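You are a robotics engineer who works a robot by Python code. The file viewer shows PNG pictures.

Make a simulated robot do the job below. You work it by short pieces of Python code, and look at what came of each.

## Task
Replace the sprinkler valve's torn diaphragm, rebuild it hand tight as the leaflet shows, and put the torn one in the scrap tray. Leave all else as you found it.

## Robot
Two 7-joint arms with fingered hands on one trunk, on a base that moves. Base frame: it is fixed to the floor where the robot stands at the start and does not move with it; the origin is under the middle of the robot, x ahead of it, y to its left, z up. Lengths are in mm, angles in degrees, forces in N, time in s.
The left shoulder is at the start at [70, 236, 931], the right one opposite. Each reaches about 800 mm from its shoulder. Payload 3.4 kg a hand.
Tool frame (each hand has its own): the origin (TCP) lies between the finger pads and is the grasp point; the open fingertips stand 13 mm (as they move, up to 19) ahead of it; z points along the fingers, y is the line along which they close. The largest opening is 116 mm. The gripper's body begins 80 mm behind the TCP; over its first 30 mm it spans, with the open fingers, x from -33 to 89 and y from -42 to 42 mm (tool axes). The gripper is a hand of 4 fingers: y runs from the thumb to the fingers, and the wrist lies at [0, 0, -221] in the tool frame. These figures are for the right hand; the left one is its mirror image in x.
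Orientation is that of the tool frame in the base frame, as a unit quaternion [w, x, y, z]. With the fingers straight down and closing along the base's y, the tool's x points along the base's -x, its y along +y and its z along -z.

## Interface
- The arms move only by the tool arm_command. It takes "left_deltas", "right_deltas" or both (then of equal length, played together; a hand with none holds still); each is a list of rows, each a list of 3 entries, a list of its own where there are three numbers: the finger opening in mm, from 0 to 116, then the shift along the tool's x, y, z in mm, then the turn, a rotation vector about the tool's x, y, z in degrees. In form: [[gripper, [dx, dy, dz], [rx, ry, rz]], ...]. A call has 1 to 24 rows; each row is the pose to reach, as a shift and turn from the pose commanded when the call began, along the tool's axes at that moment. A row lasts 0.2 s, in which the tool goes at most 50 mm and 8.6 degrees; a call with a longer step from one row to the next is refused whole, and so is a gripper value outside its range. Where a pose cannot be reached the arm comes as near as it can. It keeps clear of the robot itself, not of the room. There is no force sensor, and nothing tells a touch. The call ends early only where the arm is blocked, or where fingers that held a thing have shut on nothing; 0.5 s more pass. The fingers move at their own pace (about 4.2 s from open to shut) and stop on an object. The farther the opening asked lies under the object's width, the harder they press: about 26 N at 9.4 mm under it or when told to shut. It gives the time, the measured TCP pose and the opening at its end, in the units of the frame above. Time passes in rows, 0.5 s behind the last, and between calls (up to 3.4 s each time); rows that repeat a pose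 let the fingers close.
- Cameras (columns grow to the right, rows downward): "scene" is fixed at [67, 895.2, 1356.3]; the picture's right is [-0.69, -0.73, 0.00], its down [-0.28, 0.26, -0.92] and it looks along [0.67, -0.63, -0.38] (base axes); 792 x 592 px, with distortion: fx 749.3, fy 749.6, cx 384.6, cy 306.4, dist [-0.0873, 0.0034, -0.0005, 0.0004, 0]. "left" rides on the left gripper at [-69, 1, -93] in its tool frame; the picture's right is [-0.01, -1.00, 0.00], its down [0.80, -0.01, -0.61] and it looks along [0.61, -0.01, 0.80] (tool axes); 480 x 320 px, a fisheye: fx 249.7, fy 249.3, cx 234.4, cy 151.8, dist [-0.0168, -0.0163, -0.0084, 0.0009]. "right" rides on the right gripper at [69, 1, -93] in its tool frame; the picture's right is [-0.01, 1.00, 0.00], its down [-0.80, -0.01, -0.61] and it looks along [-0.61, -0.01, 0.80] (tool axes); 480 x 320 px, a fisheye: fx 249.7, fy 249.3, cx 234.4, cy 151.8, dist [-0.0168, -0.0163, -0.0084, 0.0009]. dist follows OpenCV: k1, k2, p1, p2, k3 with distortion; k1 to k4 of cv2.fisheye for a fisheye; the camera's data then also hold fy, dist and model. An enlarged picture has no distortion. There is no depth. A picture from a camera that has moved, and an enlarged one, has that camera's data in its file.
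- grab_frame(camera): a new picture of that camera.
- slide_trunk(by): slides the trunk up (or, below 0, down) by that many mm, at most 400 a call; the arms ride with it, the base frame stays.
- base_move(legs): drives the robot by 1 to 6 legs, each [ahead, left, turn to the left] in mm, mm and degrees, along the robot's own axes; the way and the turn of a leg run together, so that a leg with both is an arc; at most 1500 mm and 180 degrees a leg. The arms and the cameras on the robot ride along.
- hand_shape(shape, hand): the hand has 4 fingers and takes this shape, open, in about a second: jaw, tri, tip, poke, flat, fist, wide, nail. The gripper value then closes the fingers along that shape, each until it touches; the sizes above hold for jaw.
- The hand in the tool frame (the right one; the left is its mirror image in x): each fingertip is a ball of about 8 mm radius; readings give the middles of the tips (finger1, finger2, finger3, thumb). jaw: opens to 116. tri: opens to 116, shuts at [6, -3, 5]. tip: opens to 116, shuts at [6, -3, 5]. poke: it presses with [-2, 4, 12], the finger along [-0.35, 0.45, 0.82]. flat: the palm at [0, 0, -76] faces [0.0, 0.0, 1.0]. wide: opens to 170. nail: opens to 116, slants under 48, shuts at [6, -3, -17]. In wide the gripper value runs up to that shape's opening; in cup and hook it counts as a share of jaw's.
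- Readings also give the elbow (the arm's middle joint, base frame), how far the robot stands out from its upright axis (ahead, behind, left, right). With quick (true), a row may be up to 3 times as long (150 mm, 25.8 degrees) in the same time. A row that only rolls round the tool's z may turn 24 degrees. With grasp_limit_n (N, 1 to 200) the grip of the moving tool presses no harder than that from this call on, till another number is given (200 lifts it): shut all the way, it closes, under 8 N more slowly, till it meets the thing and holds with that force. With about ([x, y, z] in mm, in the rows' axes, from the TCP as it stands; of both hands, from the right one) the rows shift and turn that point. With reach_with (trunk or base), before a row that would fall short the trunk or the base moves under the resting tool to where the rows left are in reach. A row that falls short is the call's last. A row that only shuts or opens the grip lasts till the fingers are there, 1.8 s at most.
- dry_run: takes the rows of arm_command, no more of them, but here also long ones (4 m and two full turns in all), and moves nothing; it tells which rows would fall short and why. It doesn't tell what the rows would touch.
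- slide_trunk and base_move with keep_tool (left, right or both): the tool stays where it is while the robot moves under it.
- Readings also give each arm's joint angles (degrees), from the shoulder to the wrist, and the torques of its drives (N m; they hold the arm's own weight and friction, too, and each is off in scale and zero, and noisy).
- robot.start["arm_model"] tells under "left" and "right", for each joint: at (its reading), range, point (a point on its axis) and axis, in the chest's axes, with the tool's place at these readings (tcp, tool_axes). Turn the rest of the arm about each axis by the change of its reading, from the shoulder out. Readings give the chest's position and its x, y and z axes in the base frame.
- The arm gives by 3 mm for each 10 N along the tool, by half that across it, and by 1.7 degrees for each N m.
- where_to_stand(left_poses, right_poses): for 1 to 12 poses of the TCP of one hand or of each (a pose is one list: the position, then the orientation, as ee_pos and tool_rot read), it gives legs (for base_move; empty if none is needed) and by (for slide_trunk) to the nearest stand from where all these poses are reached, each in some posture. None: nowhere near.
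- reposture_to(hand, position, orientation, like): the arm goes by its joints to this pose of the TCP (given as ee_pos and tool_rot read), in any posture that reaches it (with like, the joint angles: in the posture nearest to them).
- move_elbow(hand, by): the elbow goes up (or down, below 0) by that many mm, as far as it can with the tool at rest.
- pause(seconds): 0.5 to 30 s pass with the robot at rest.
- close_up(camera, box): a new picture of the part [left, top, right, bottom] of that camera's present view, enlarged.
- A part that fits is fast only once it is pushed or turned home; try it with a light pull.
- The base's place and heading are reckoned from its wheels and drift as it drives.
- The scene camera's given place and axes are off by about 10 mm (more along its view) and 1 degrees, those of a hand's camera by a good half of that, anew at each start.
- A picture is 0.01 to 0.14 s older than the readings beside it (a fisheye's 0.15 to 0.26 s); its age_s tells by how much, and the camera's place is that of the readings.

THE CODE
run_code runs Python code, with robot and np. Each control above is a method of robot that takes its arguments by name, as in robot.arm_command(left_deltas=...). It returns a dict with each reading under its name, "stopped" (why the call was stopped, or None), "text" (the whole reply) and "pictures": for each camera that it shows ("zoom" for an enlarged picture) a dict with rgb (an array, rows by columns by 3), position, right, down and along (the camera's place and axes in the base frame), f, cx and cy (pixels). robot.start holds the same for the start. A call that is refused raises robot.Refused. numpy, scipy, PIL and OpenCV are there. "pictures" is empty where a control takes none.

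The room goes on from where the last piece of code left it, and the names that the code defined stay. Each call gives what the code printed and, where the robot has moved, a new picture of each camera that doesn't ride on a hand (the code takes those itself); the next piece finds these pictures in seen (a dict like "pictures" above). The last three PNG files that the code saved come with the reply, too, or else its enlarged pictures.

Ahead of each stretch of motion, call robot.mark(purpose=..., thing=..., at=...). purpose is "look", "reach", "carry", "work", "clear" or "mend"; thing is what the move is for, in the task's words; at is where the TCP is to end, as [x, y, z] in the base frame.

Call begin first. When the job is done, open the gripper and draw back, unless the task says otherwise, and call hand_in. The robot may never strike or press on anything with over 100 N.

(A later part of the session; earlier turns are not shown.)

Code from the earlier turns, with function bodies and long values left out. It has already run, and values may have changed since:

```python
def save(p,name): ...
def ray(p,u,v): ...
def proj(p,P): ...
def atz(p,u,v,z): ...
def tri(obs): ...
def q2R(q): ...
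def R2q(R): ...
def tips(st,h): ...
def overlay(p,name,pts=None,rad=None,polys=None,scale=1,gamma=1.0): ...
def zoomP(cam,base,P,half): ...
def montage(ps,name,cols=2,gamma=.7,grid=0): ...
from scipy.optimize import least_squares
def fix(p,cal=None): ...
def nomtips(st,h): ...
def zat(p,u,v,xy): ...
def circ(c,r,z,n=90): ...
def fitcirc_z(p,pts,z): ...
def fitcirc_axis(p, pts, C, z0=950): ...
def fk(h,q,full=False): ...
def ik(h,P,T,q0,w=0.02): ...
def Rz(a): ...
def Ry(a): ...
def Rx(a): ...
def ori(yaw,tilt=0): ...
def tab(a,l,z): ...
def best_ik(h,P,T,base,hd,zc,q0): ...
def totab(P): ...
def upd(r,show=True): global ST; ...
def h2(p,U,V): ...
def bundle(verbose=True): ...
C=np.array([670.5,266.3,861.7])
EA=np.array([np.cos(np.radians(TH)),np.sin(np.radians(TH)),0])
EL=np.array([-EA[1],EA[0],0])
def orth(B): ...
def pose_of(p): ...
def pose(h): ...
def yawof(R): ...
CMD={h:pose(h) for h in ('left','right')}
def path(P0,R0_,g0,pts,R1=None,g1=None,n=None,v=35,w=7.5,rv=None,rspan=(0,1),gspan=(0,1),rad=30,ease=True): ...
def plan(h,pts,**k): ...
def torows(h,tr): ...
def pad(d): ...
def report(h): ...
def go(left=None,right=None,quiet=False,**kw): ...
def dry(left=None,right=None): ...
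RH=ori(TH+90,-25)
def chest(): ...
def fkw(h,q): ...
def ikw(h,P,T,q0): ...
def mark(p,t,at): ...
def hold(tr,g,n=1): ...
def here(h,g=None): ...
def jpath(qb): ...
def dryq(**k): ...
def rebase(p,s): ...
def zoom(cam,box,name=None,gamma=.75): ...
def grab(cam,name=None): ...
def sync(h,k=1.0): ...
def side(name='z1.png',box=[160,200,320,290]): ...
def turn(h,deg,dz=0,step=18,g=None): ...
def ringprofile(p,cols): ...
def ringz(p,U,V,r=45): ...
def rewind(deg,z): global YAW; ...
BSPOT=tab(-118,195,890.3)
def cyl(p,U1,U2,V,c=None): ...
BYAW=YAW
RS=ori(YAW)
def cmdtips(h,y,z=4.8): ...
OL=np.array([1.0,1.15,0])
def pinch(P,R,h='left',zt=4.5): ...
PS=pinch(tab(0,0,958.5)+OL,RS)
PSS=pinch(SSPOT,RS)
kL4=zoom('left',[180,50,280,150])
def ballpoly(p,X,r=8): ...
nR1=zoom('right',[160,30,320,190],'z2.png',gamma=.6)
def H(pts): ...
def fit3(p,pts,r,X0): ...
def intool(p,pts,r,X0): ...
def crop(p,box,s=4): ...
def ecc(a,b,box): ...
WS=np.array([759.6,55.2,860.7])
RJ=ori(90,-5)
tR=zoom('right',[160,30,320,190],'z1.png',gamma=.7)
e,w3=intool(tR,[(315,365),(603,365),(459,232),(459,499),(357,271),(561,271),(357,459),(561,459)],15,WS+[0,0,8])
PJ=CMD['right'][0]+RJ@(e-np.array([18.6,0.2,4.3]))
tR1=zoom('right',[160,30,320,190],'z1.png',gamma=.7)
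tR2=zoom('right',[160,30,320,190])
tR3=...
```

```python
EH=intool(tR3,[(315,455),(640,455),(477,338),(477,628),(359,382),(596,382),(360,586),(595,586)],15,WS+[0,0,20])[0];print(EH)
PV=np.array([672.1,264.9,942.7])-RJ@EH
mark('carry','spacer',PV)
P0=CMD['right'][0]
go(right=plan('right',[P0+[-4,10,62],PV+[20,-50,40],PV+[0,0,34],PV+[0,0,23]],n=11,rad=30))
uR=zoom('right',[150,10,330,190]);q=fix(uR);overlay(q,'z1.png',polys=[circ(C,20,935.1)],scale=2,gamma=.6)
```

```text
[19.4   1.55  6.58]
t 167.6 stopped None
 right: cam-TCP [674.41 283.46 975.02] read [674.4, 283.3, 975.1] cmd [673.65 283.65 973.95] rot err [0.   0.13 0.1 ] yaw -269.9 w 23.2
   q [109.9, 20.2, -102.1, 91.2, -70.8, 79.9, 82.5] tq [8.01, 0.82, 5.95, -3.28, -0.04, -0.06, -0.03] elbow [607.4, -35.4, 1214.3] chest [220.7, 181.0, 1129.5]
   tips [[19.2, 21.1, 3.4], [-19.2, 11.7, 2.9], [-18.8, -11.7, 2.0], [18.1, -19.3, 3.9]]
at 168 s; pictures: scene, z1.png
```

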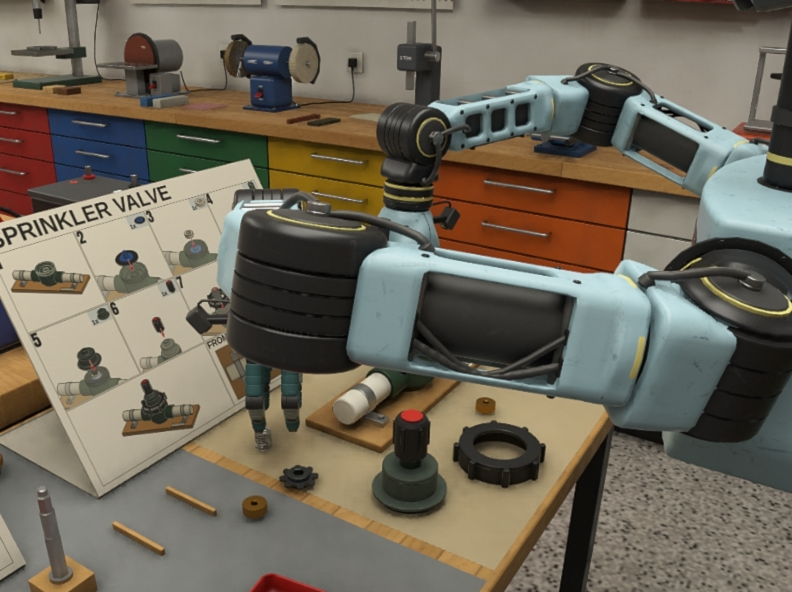

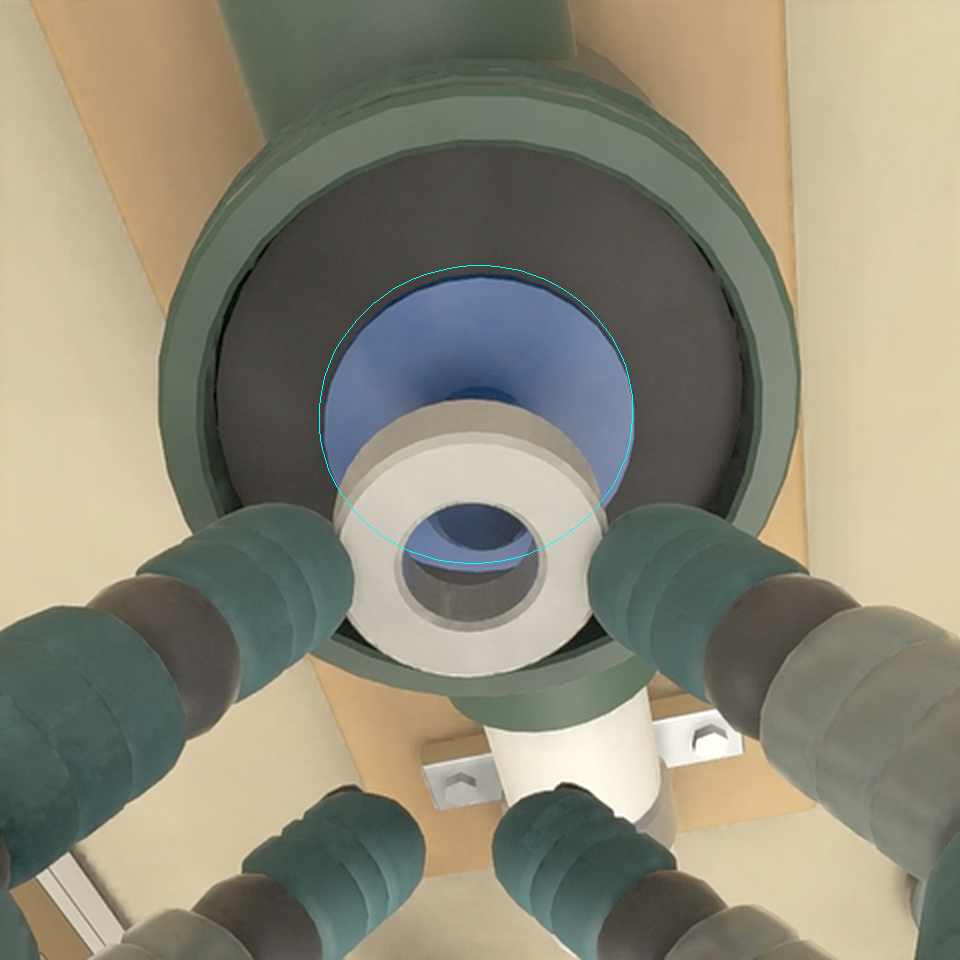

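```python
from scipy.ndimage import map_coordinates,gaussian_filter
def refine(p,X,r,angs,win=5,fixz=False,chan=None,it=3):
    q=fix(p);a=np.asarray(p['rgb']).astype(float);X=np.array(X,float)
    ims=[gaussian_filter(a[:,:,k],.6) for k in range(3)] if chan is None else [gaussian_filter(a@np.array(chan,float),.6)]
    for _ in range(it):
        pts=[]
        for t in np.radians(angs):
            d=np.array([np.cos(t),np.sin(t),0]);u0,u1=proj(q,[X+r*d,X+(r+1)*d]);n=(u1-u0)/np.linalg.norm(u1-u0)
            s=np.arange(-win,win+.01,.25);c=u0[None]+s[:,None]*n
            g=sum(np.abs(np.gradient(map_coordinates(im,[c[:,1],c[:,0]],order=1))) for im in ims)
            k=g.argmax();w=g[max(0,k-4):k+5]**2;pts.append((c[max(0,k-4):k+5]*w[:,None]).sum(0)/w.sum())
        z0=X[2]
        f=lambda x:[np.linalg.norm(atz(q,u,v,z0 if fixz else x[2])[:2]-x[:2])-r for u,v in pts]
        s=least_squares(f,X,loss='cauchy',f_scale=.1);X=s.x;win=max(2,win*.6)
    return X,round(float(np.median(np.abs(s.fun))),3)
# world angle -90 is the picture's top
b0=fit3(uR,H([(324,420),(635,420),(480,278),(370,320),(590,320),(470,572)]),20,tab(0,0,935))[0]
b=refine(uR,b0,20,np.r_[np.arange(-200,21,6),np.arange(75,106,6)],win=2,chan=[-1,0,1]);print(b0,b)
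w0=fit3(uR,H([(336,530),(606,530),(471,431),(471,675),(374,467),(568,467),(372,637),(568,637)]),15,tab(0,0,966));print(w0)
r0=refine(uR,b0+[0,0,4.7],34.6,np.arange(-210,31,6),win=4);print('rim',r0)
print(b[0]-w0[0])
```

```text
[671.67 265.87 935.16] (array([671.66, 265.92, 934.83]), 0.056)
(array([673.31, 265.53, 965.45]), 0.27)
rim (array([671.91, 264.64, 941.45]), 0.035)
[ -1.64   0.4  -30.62]
at 168 s; pictures: none, as the robot has not moved
```

```python
PV2=PV+[-1.5,.35,0]
go(right=[(PV2+[0,0,z],RJ,20.5) for z in (21,18.5,16,13,10,7,4,2.2)])
uR1=zoom('right',[150,10,330,190],'z1.png',gamma=.6)
```

```text
t 170.0 stopped None
 right: cam-TCP [674.14 284.27 953.38] read [674.5, 284.4, 953.5] cmd [672.15 284.   953.15] rot err [-0.    0.07  0.12] yaw -269.9 w 23.2
   q [108.1, 20.4, -103.4, 92.5, -72.7, 77.6, 83.3] tq [8.3, 1.56, 5.76, -2.69, -0.05, 0.02, -0.07] elbow [606.8, -37.8, 1208.1] chest [220.7, 181.3, 1129.5]
   tips [[19.2, 21.1, 3.4], [-19.2, 11.7, 2.9], [-18.8, -11.7, 2.0], [18.1, -19.3, 3.9]]
at 170 s; pictures: scene, z1.png
```

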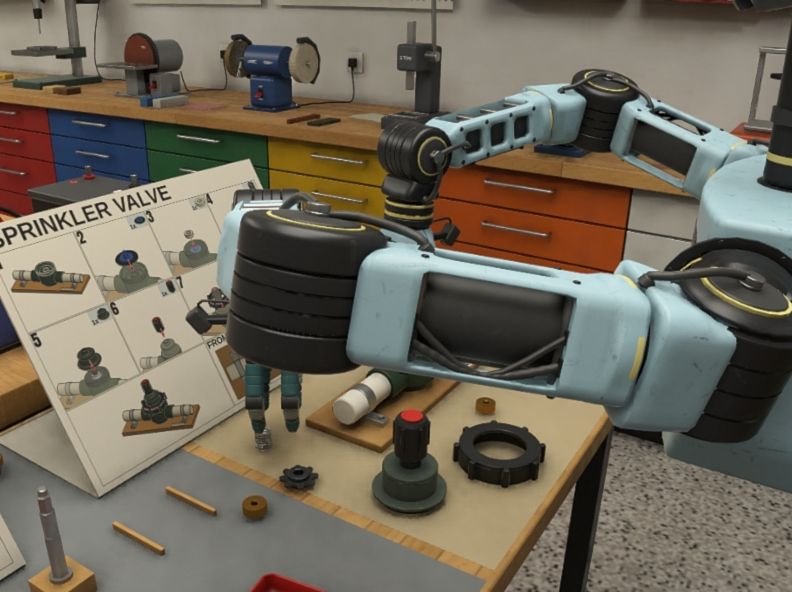

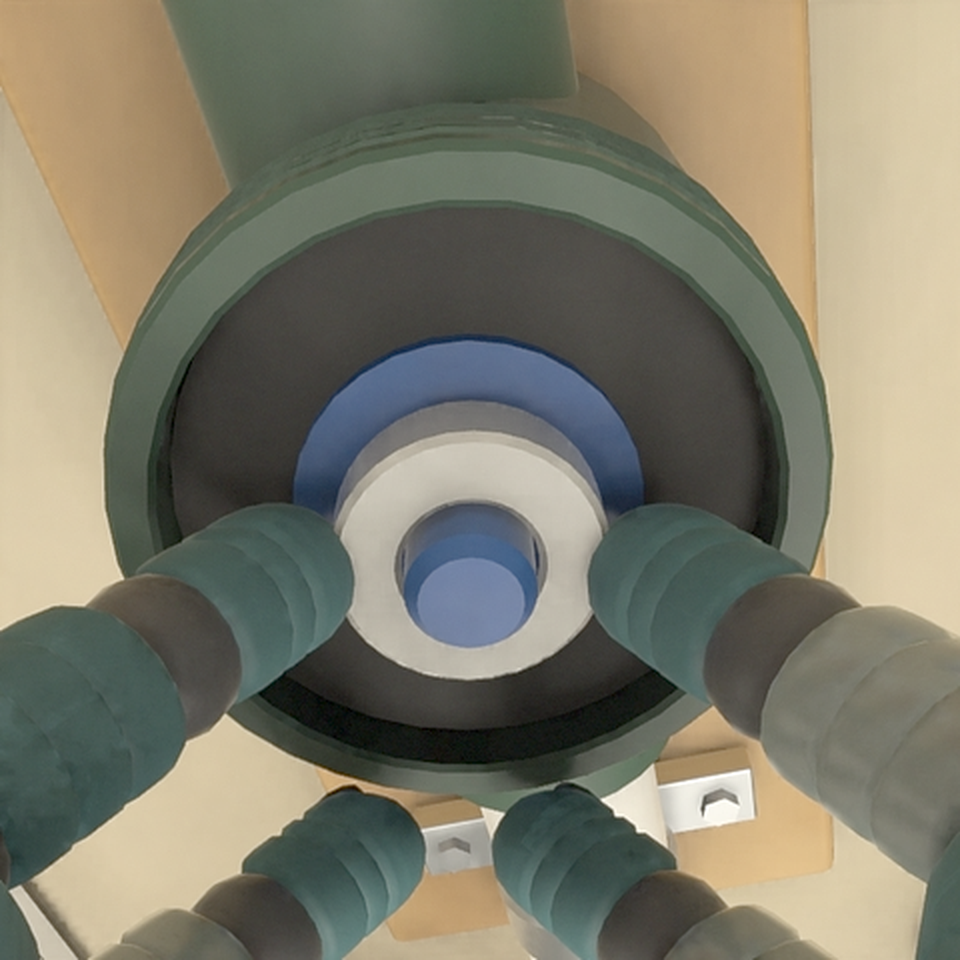

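```python
mark('clear','spacer',PV2+[0,0,30])
go(right=here('right',35)+[(PV2+[0,0,z],RJ,35) for z in (6,14,27)],grasp_limit_n=200,quiet=True)
uR2=zoom('right',[150,10,330,190])
PH=np.array([698.4,159,902.8])
mark('reach','sprinkler valve pipe',PH)
tr=plan('right',[PV2+[3,-12,42],PH-RH[:,2]*85+15*EL,PH-RH[:,2]*45,PH],R1=RH,rspan=(.1,.7),n=13,rad=25)
go(right=hold([(P,R,48) for P,R,g in tr],21))
mark('reach','spring',PSS)
go(left=plan('left',[PSS+[0,0,-.5]],n=5))
vL=zoom('left',[180,50,280,150])
montage([uR2,kL4,vL],'z1.png',cols=3)
vR=zoom('right',[195,215,285,285],'z2.png',gamma=.55)
```

```text
t 172.0 stopped None
t 176.2 stopped None
 right: cam-TCP [698.52 158.43 902.45] read [698.3, 158.2, 902.5] cmd [698.4 159.  902.8] rot err [ 0.52  0.24 -0.02] yaw -255.6 w 29.9
   q [97.1, 56.7, -103.0, 107.6, -70.5, 63.0, 45.0] tq [6.76, 1.1, 5.82, 0.3, 0.16, 0.29, -0.05] elbow [564.7, -194.7, 1145.6] chest [222.2, 180.6, 1130.3]
   tips [[18.7, 20.3, 3.7], [-19.3, 16.5, 2.2], [-18.9, -18.3, 2.6], [18.7, -22.2, 2.7]]
t 178.5 stopped None
 left: cam-TCP [673.91 471.92 879.83] read [674.0, 472.0, 879.8] cmd [673.15 472.74 879.8 ] rot err [-0.1  -0.02  0.  ] yaw 49.4 w 27.1
   q [100.4, 37.8, -108.5, 90.9, -81.9, 77.7, -4.2] tq [12.82, -0.61, 6.73, -0.46, -0.11, -0.02, 0.05] elbow [411.4, 627.4, 1162.6] chest [222.0, 180.9, 1130.3]
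   tips [[-18.7, 21.9, 4.7], [19.0, 22.2, 3.3], [18.1, -20.6, 3.8], [-19.0, -22.1, 5.2]]
at 178 s; pictures: scene, z1.png, z2.png
```

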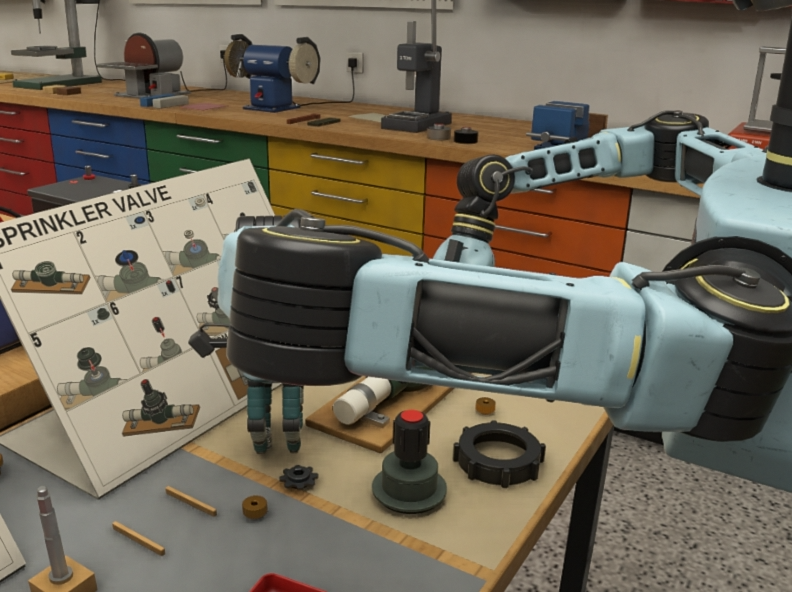

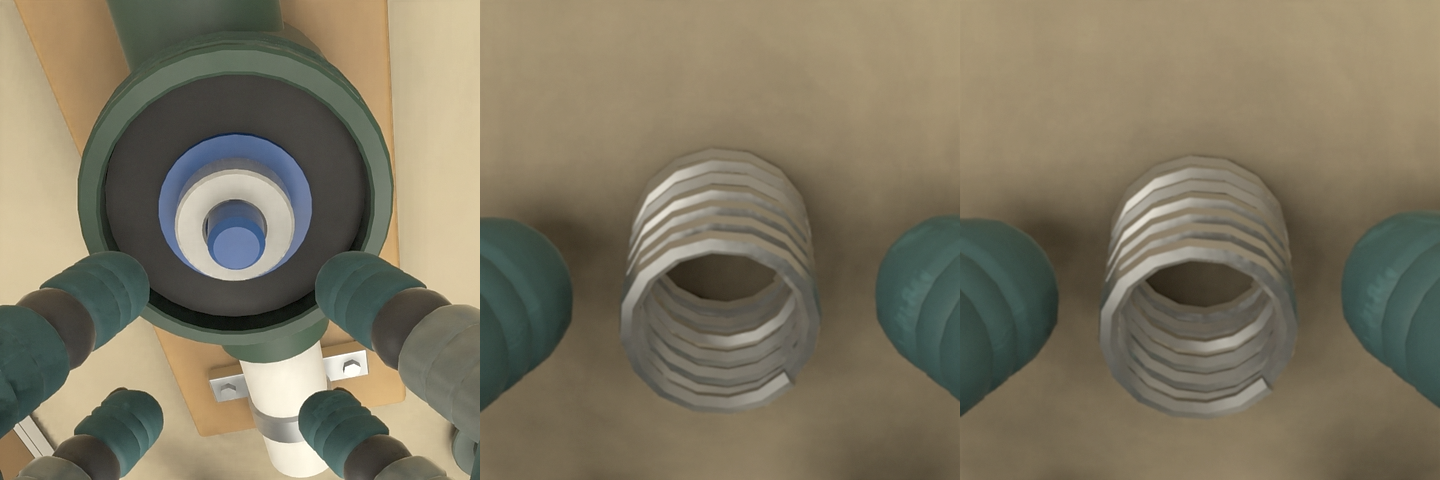

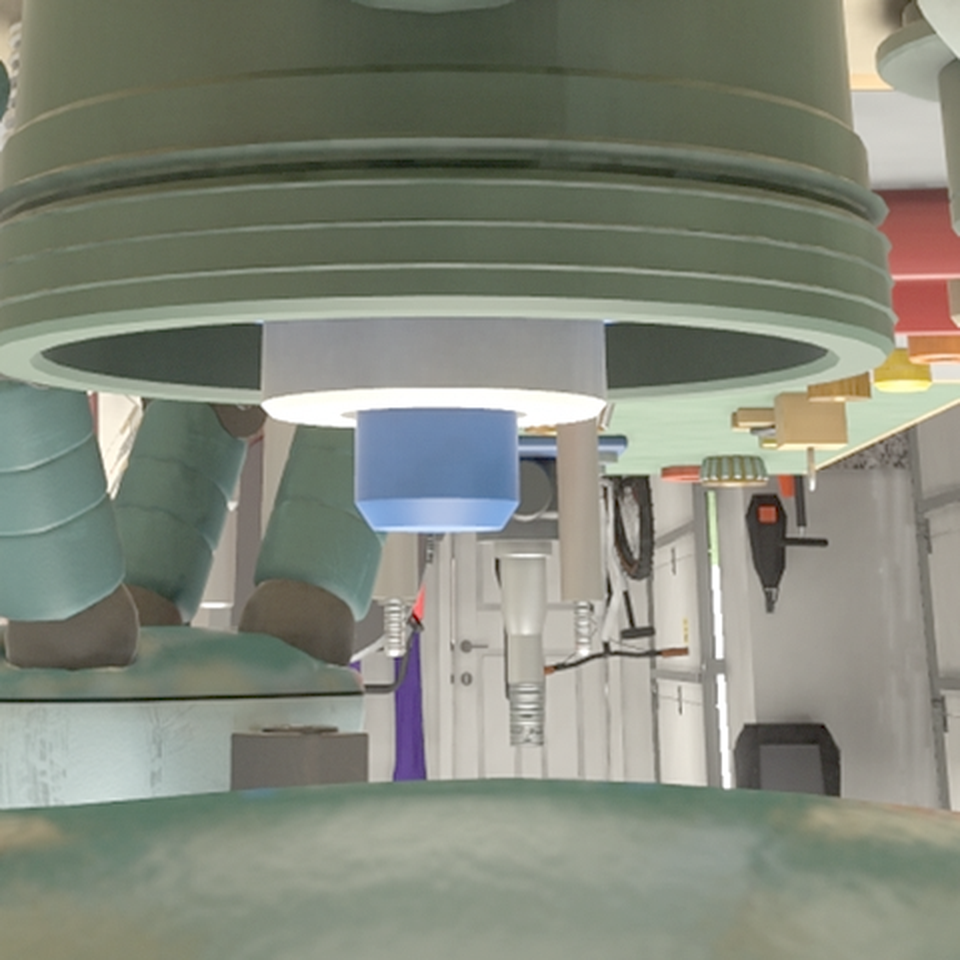

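```python
go(left=here('left',11),quiet=True)
mark('carry','spring',PS)
go(left=plan('left',[PSS+[0,0,45],PSS+[0,0,100]-30*EL,PS+[0,0,40],PS+[0,0,13.5]],n=15,rad=30))
vL2=zoom('left',[180,50,280,150],'z1.png',gamma=.6)
vR2=zoom('right',[195,215,285,285],'z2.png',gamma=.55)
vS2=zoom('scene',[360,285,470,367],'z3.png',gamma=.55)
```

```text
t 179.9 stopped None
t 183.6 stopped None
 left: cam-TCP [661.96 251.67 978.3 ] read [662.1, 252.0, 978.4] cmd [661.01 251.64 976.5 ] rot err [-0.01 -0.02  0.14] yaw 49.5 w 13.6
   q [108.3, 7.0, -98.8, 82.8, -71.3, 85.9, 18.7] tq [11.66, 1.76, 6.48, -1.26, -0.1, -0.05, 0.01] elbow [481.2, 496.3, 1211.0] chest [221.9, 179.0, 1130.4]
   tips [[-18.8, 16.8, 4.8], [19.6, 9.3, 1.4], [18.9, -7.6, 2.1], [-19.5, -14.8, 5.1]]
at 184 s; pictures: scene, z1.png, z2.png, z3.png
```

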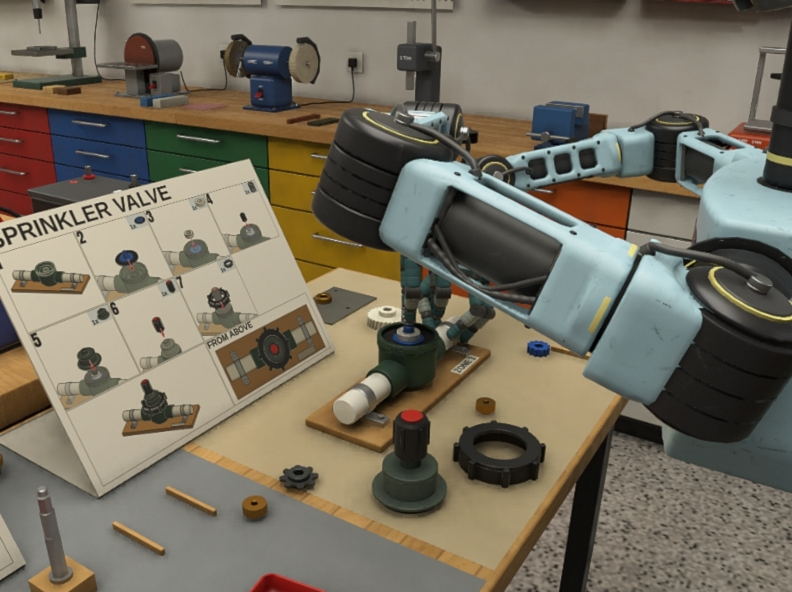

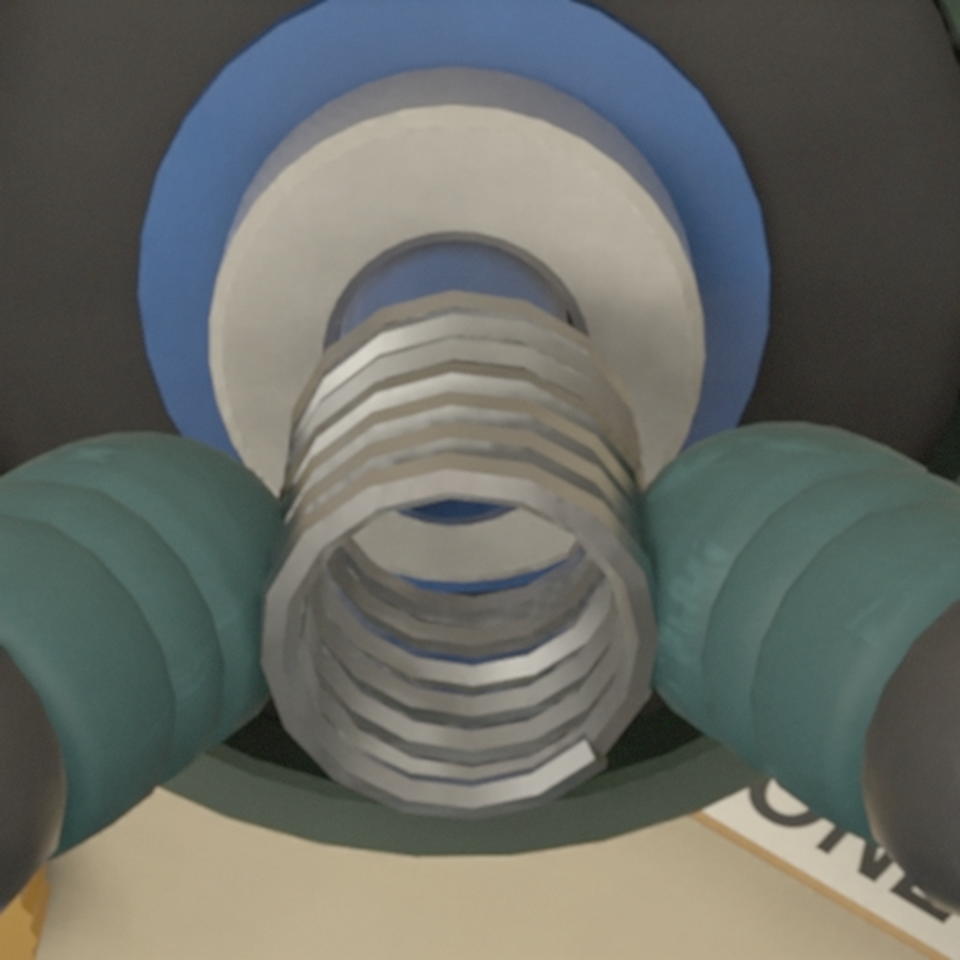

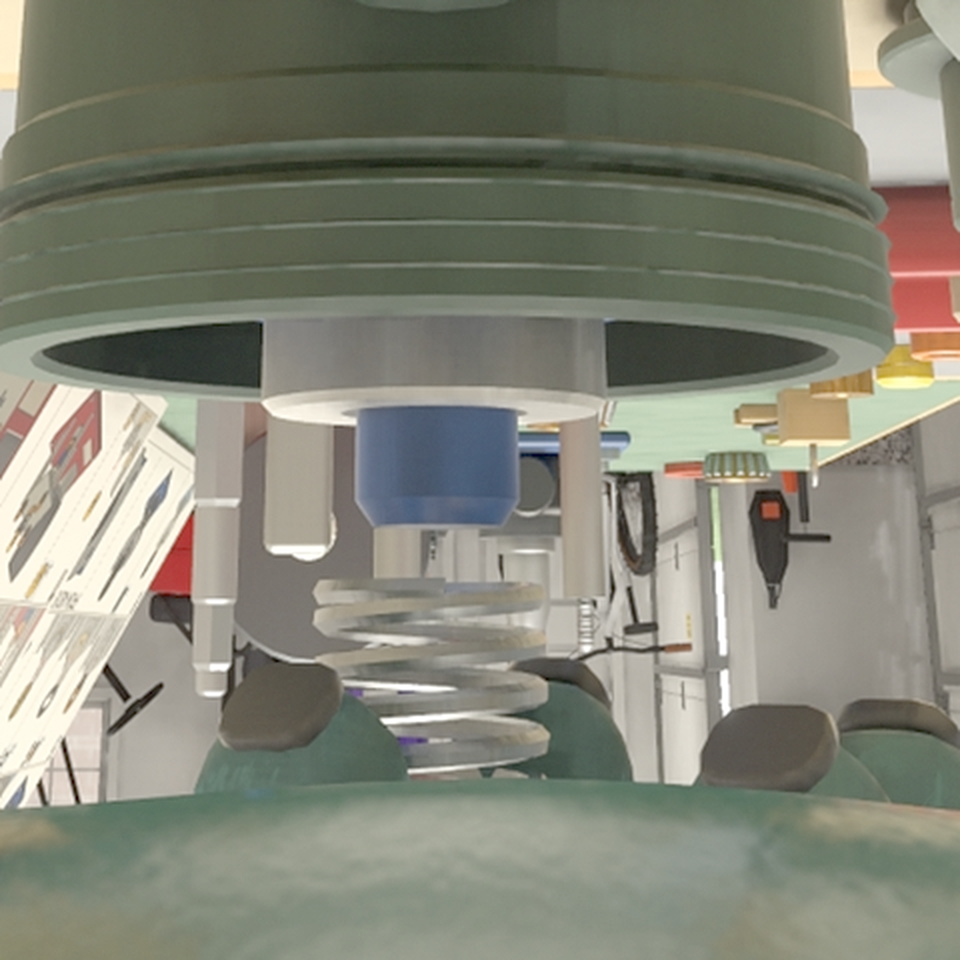

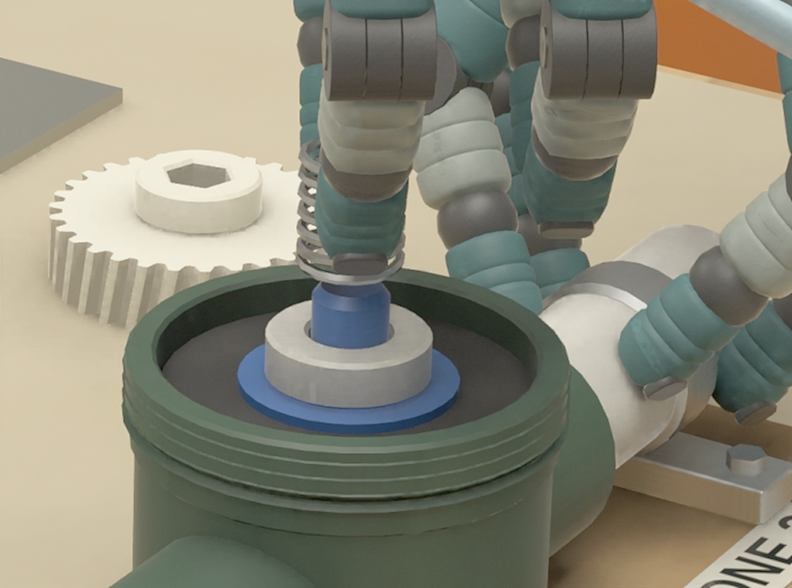

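```python
PS2=PS-.55*EA+.15*EL
go(left=[(PS2+[0,0,z],RS,11) for z in (12,10,7.5,5,2.5,.7,-.5)])
vR3=zoom('right',[195,215,285,285],'z2.png',gamma=.55)
vS3=zoom('scene',[360,285,470,367],'z3.png',gamma=.55)
```

```text
t 186.5 stopped None
 left: cam-TCP [661.27 251.19 964.28] read [661.2, 251.4, 964.5] cmd [660.44 251.65 962.5 ] rot err [-0.02 -0.1   0.13] yaw 49.5 w 12.8
   q [107.1, 7.3, -99.8, 83.7, -72.4, 84.5, 19.1] tq [10.98, 1.02, 5.33, -1.59, -0.17, -0.01, -0.03] elbow [479.1, 497.2, 1208.5] chest [220.9, 180.6, 1129.3]
   tips [[-18.8, 16.8, 4.8], [19.0, 7.3, 1.6], [19.0, -6.7, 2.3], [-19.4, -14.0, 5.8]]
at 187 s; pictures: scene, z2.png, z3.png
```

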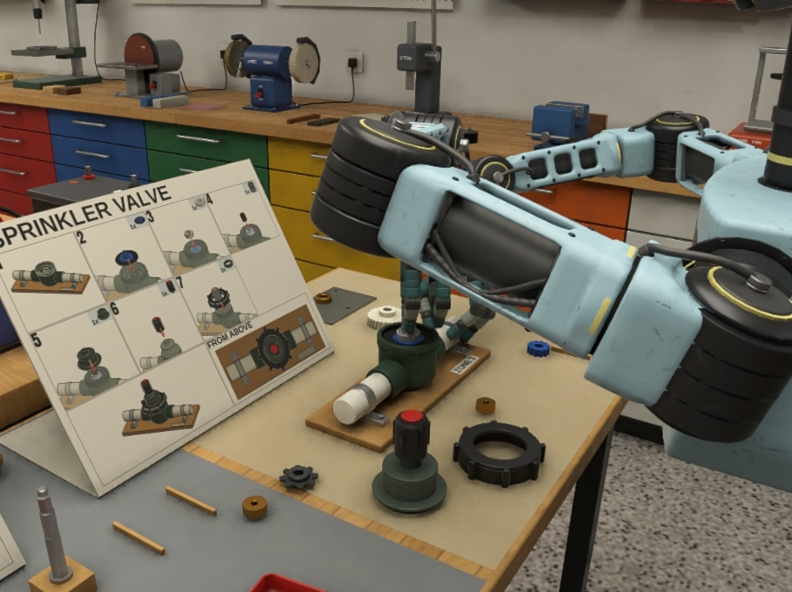

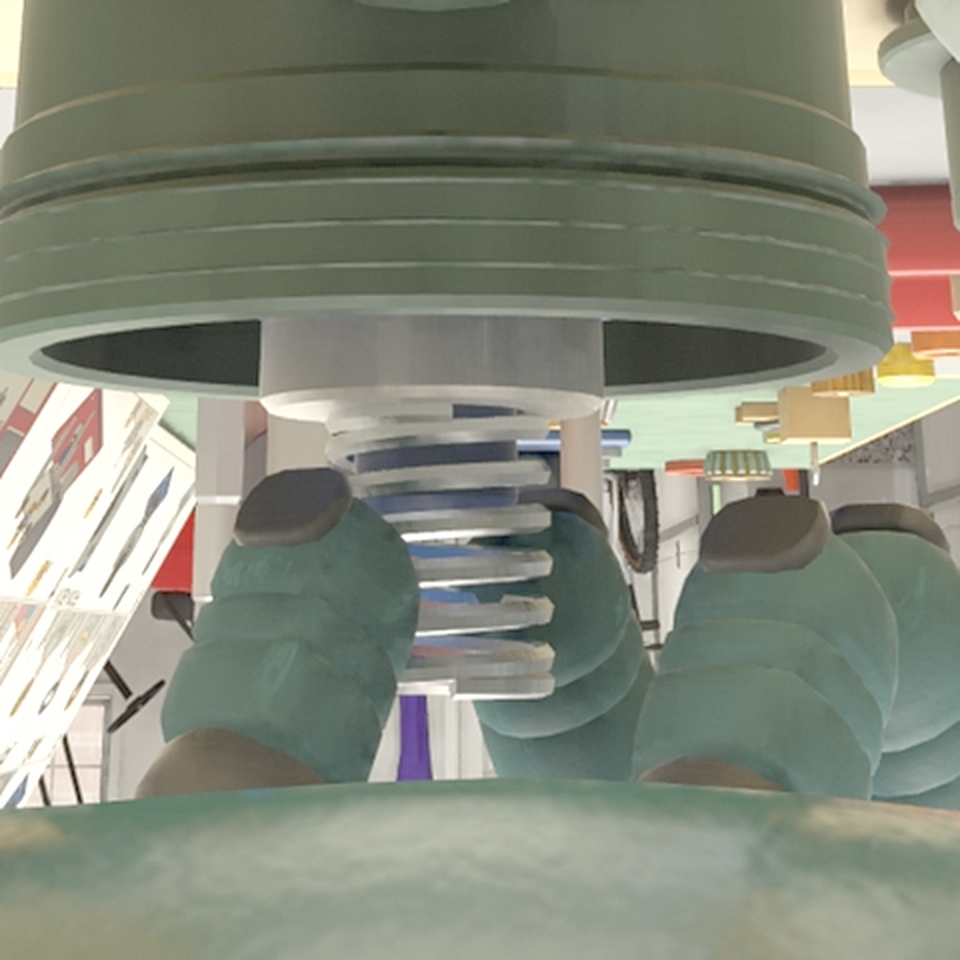

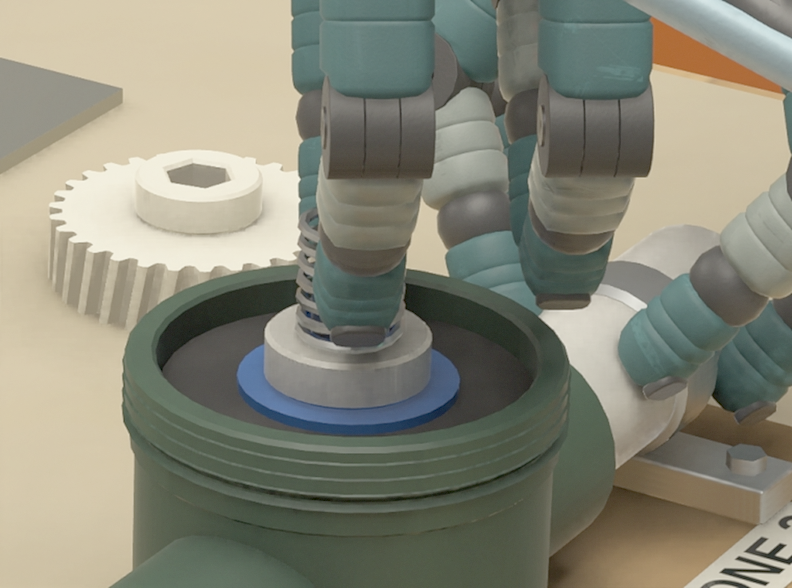

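```python
mark('clear','spring',PS2+[0,0,30])
go(left=here('left',31)+[(PS2+[0,0,z],RS,31) for z in (5,15,28)],quiet=True)
wS=zoom('scene',[360,285,470,367],'z1.png',gamma=.55)
RB=ori(BYAW);BG=BSPOT+[0,0,.8]
mark('reach','valve bonnet',BG)
tr=plan('left',[PS2+[0,0,48]+15*EL,BG+[0,0,125],BG+[0,0,20]],R1=RB,rspan=(0,.6),n=13,rad=30)
tr=[(P,R,60) for P,R,g in tr];tr+=path(tr[-1][0],RB,56,[BG],n=3)
go(left=tr)
wL=grab('left','l.png')
wR=zoom('right',[195,215,285,285],'z2.png',gamma=.55)
```

```text
t 188.7 stopped None
t 192.3 stopped None
 left: cam-TCP [509.44 422.23 890.3 ] read [509.3, 422.2, 890.1] cmd [509.26 424.07 891.1 ] rot err [-0.11 -0.06 -0.13] yaw 59.3 w 56.1
   q [106.7, 55.3, -111.0, 133.9, -88.2, 78.3, 31.4] tq [7.81, -1.04, 5.52, 0.2, -0.14, -0.08, 0.04] elbow [339.2, 674.5, 1174.4] chest [220.9, 181.3, 1132.3]
   tips [[-18.8, 36.3, 5.2], [18.9, 36.1, 3.8], [19.2, -36.2, 5.4], [-19.0, -35.9, 5.5]]
at 192 s; pictures: scene, z1.png, l.png, z2.png
```

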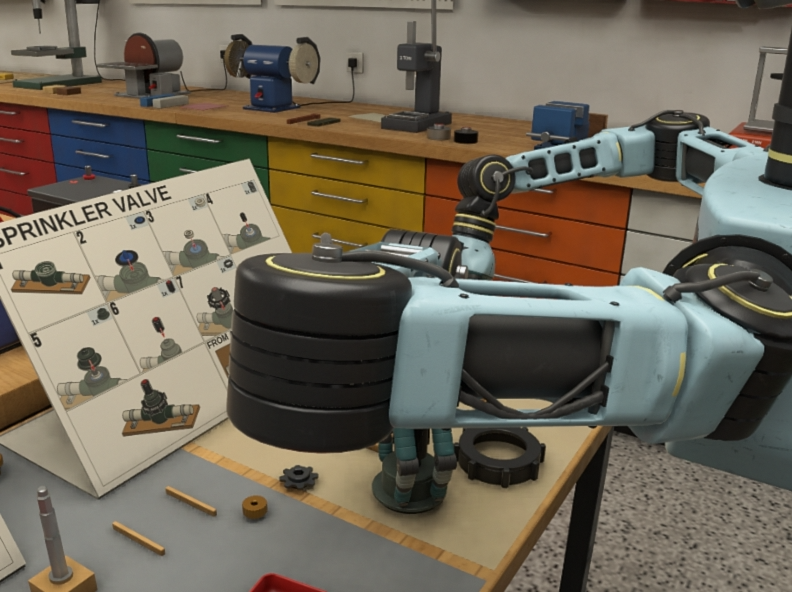

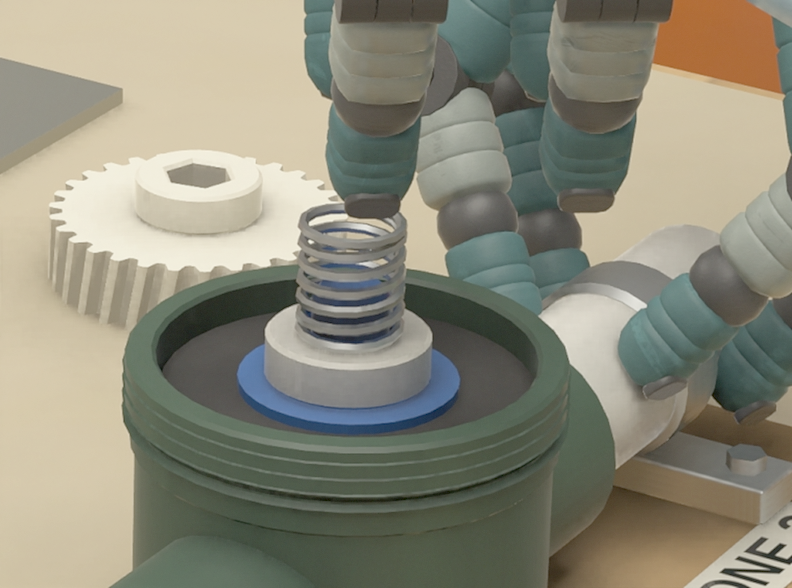

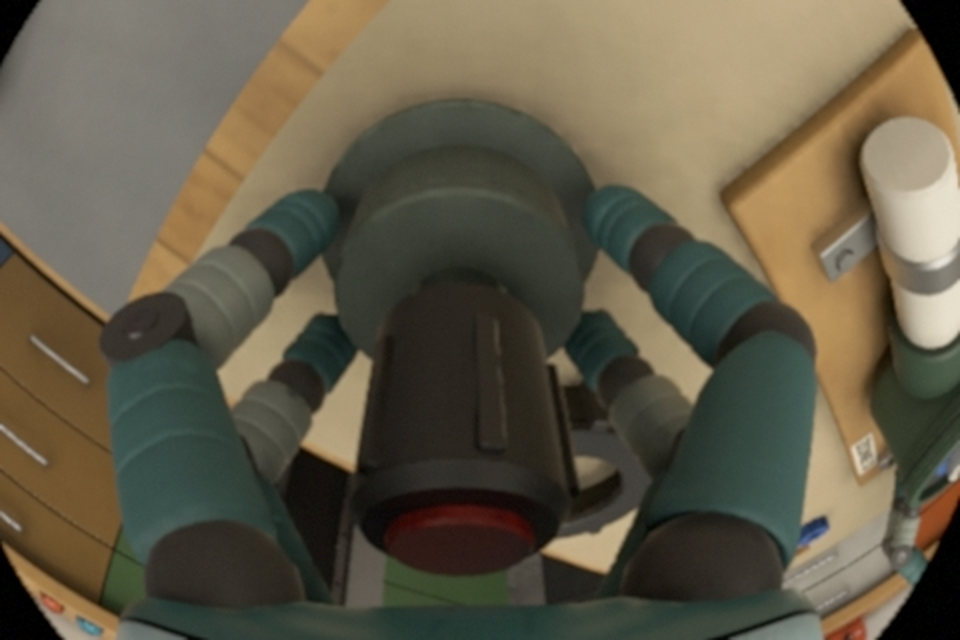

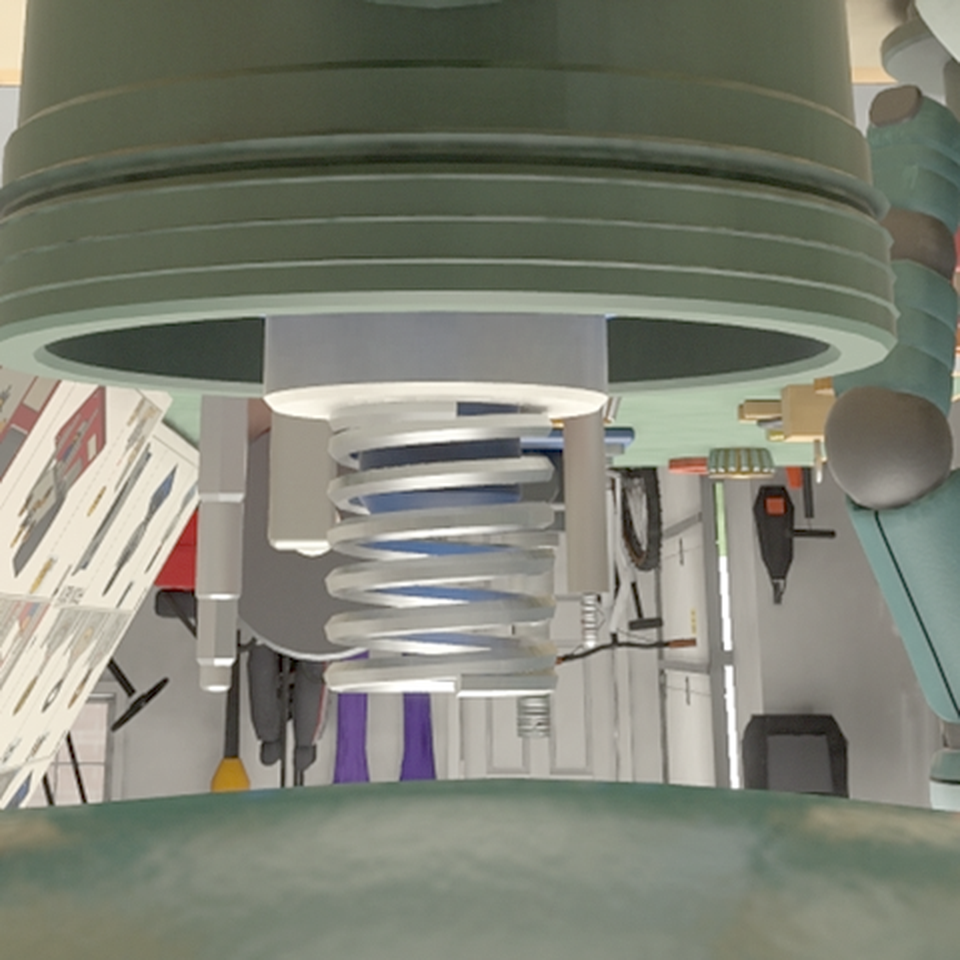

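```python
go(left=here('left',33),quiet=True)
PB=tab(0,0,965)+.6*OL
mark('carry','valve bonnet',PB)
tr=plan('left',[BG+[0,0,55],tab(-90,150,1018),PB+[0,0,70],PB+[0,0,36]],n=13,rad=25)
tr+=path(tr[-1][0],RB,33,[PB+[0,0,11]],n=5)
go(left=tr)
xR=zoom('right',[170,210,310,285],'z1.png',gamma=.5)
xS=zoom('scene',[355,285,465,367],'z2.png',gamma=.55)
```

```text
t 194.3 stopped None
t 198.5 stopped None
 left: cam-TCP [673.03 263.44 976.39] read [673.0, 263.5, 976.5] cmd [672.64 265.23 976.  ] rot err [-0.12 -0.11 -0.16] yaw 59.2 w 40.4
   q [108.7, 7.9, -100.6, 81.1, -70.6, 85.2, 25.4] tq [12.55, 1.46, 6.85, -1.69, -0.07, -0.02, -0.01] elbow [474.5, 501.1, 1216.6] chest [220.6, 180.6, 1131.7]
   tips [[-18.8, 28.8, 4.9], [18.8, 26.9, 3.8], [19.6, -25.6, 3.5], [-19.1, -25.9, 3.9]]
at 198 s; pictures: scene, z1.png, z2.png
```

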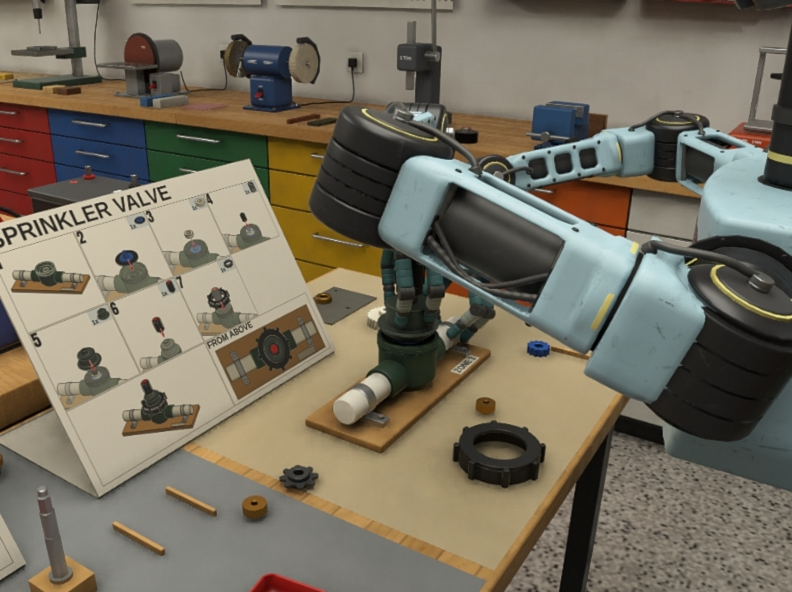

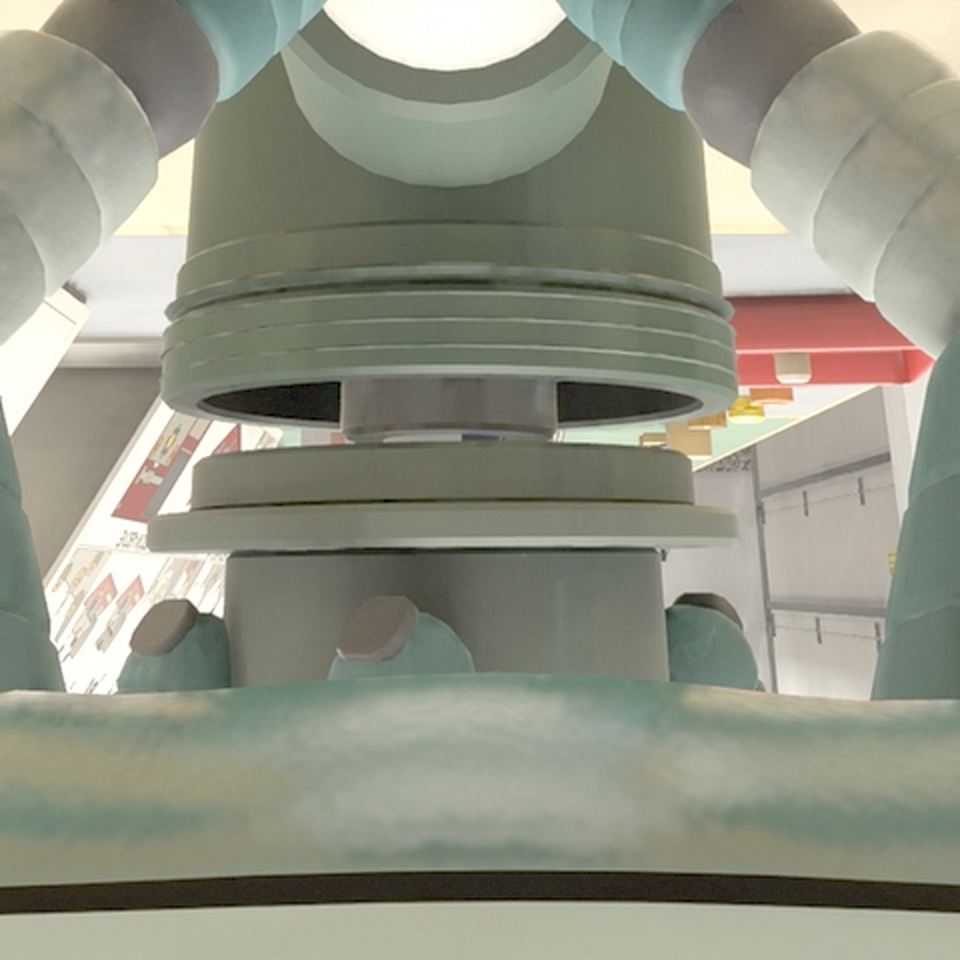

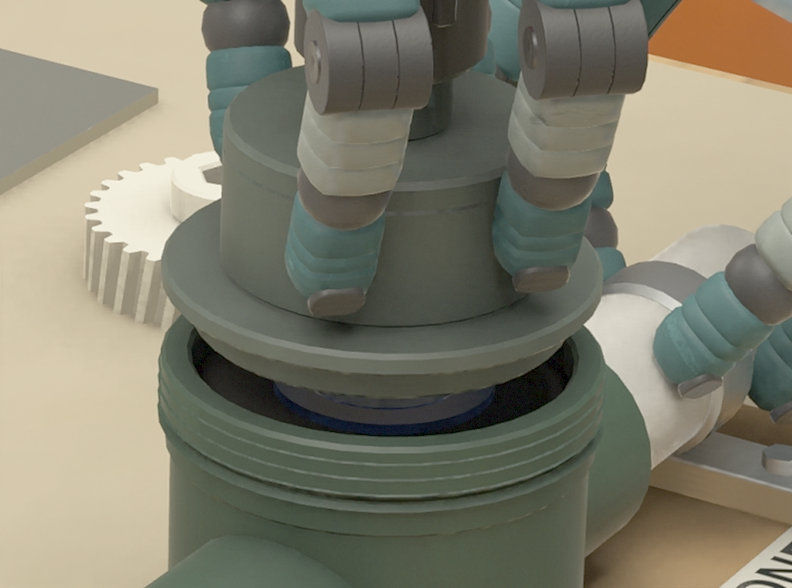

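```python
print(cyl(xR,161,738,390),cyl(xR,147,739,530),cyl(xS,2*158,2*607,2*380),cyl(xS,2*162,2*603,2*275),ringz(xR,445,503,40),ringz(xR,445,371,40))
PB2=PB-.9*EA+.55*EL
go(left=[(PB2+[0,0,z],RB,33) for z in (9.5,8,6,4,2,.3,-1.5)])
xR2=zoom('right',[170,210,310,285],'z1.png',gamma=.5)
xS2=zoom('scene',[355,285,465,367],'z2.png',gamma=.55)
```

```text
{'z': 937.95, 'r': 39.75, 'off': -0.15} {'z': 955.2, 'r': 39.25, 'off': 0.75} {'z': 934.6500000000001, 'r': 40.4, 'off': -0.2} {'z': 955.35, 'r': 39.35, 'off': -0.75} (953.36, 0.5) (939.45, 0.5)
t 200.4 stopped None
 left: cam-TCP [671.51 264.2  964.4 ] read [671.3, 264.2, 964.5] cmd [671.64 265.54 963.5 ] rot err [-0.09 -0.09 -0.09] yaw 59.3 w 40.4
   q [107.7, 8.1, -101.4, 82.1, -71.5, 83.9, 26.0] tq [12.96, 1.01, 6.91, -1.65, -0.04, 0.01, 0.0] elbow [480.4, 502.9, 1207.3] chest [220.6, 180.6, 1131.7]
   tips [[-18.8, 28.8, 4.9], [18.8, 26.9, 3.8], [19.6, -25.6, 3.5], [-19.1, -25.9, 3.9]]
at 200 s; pictures: scene, z1.png, z2.png
```

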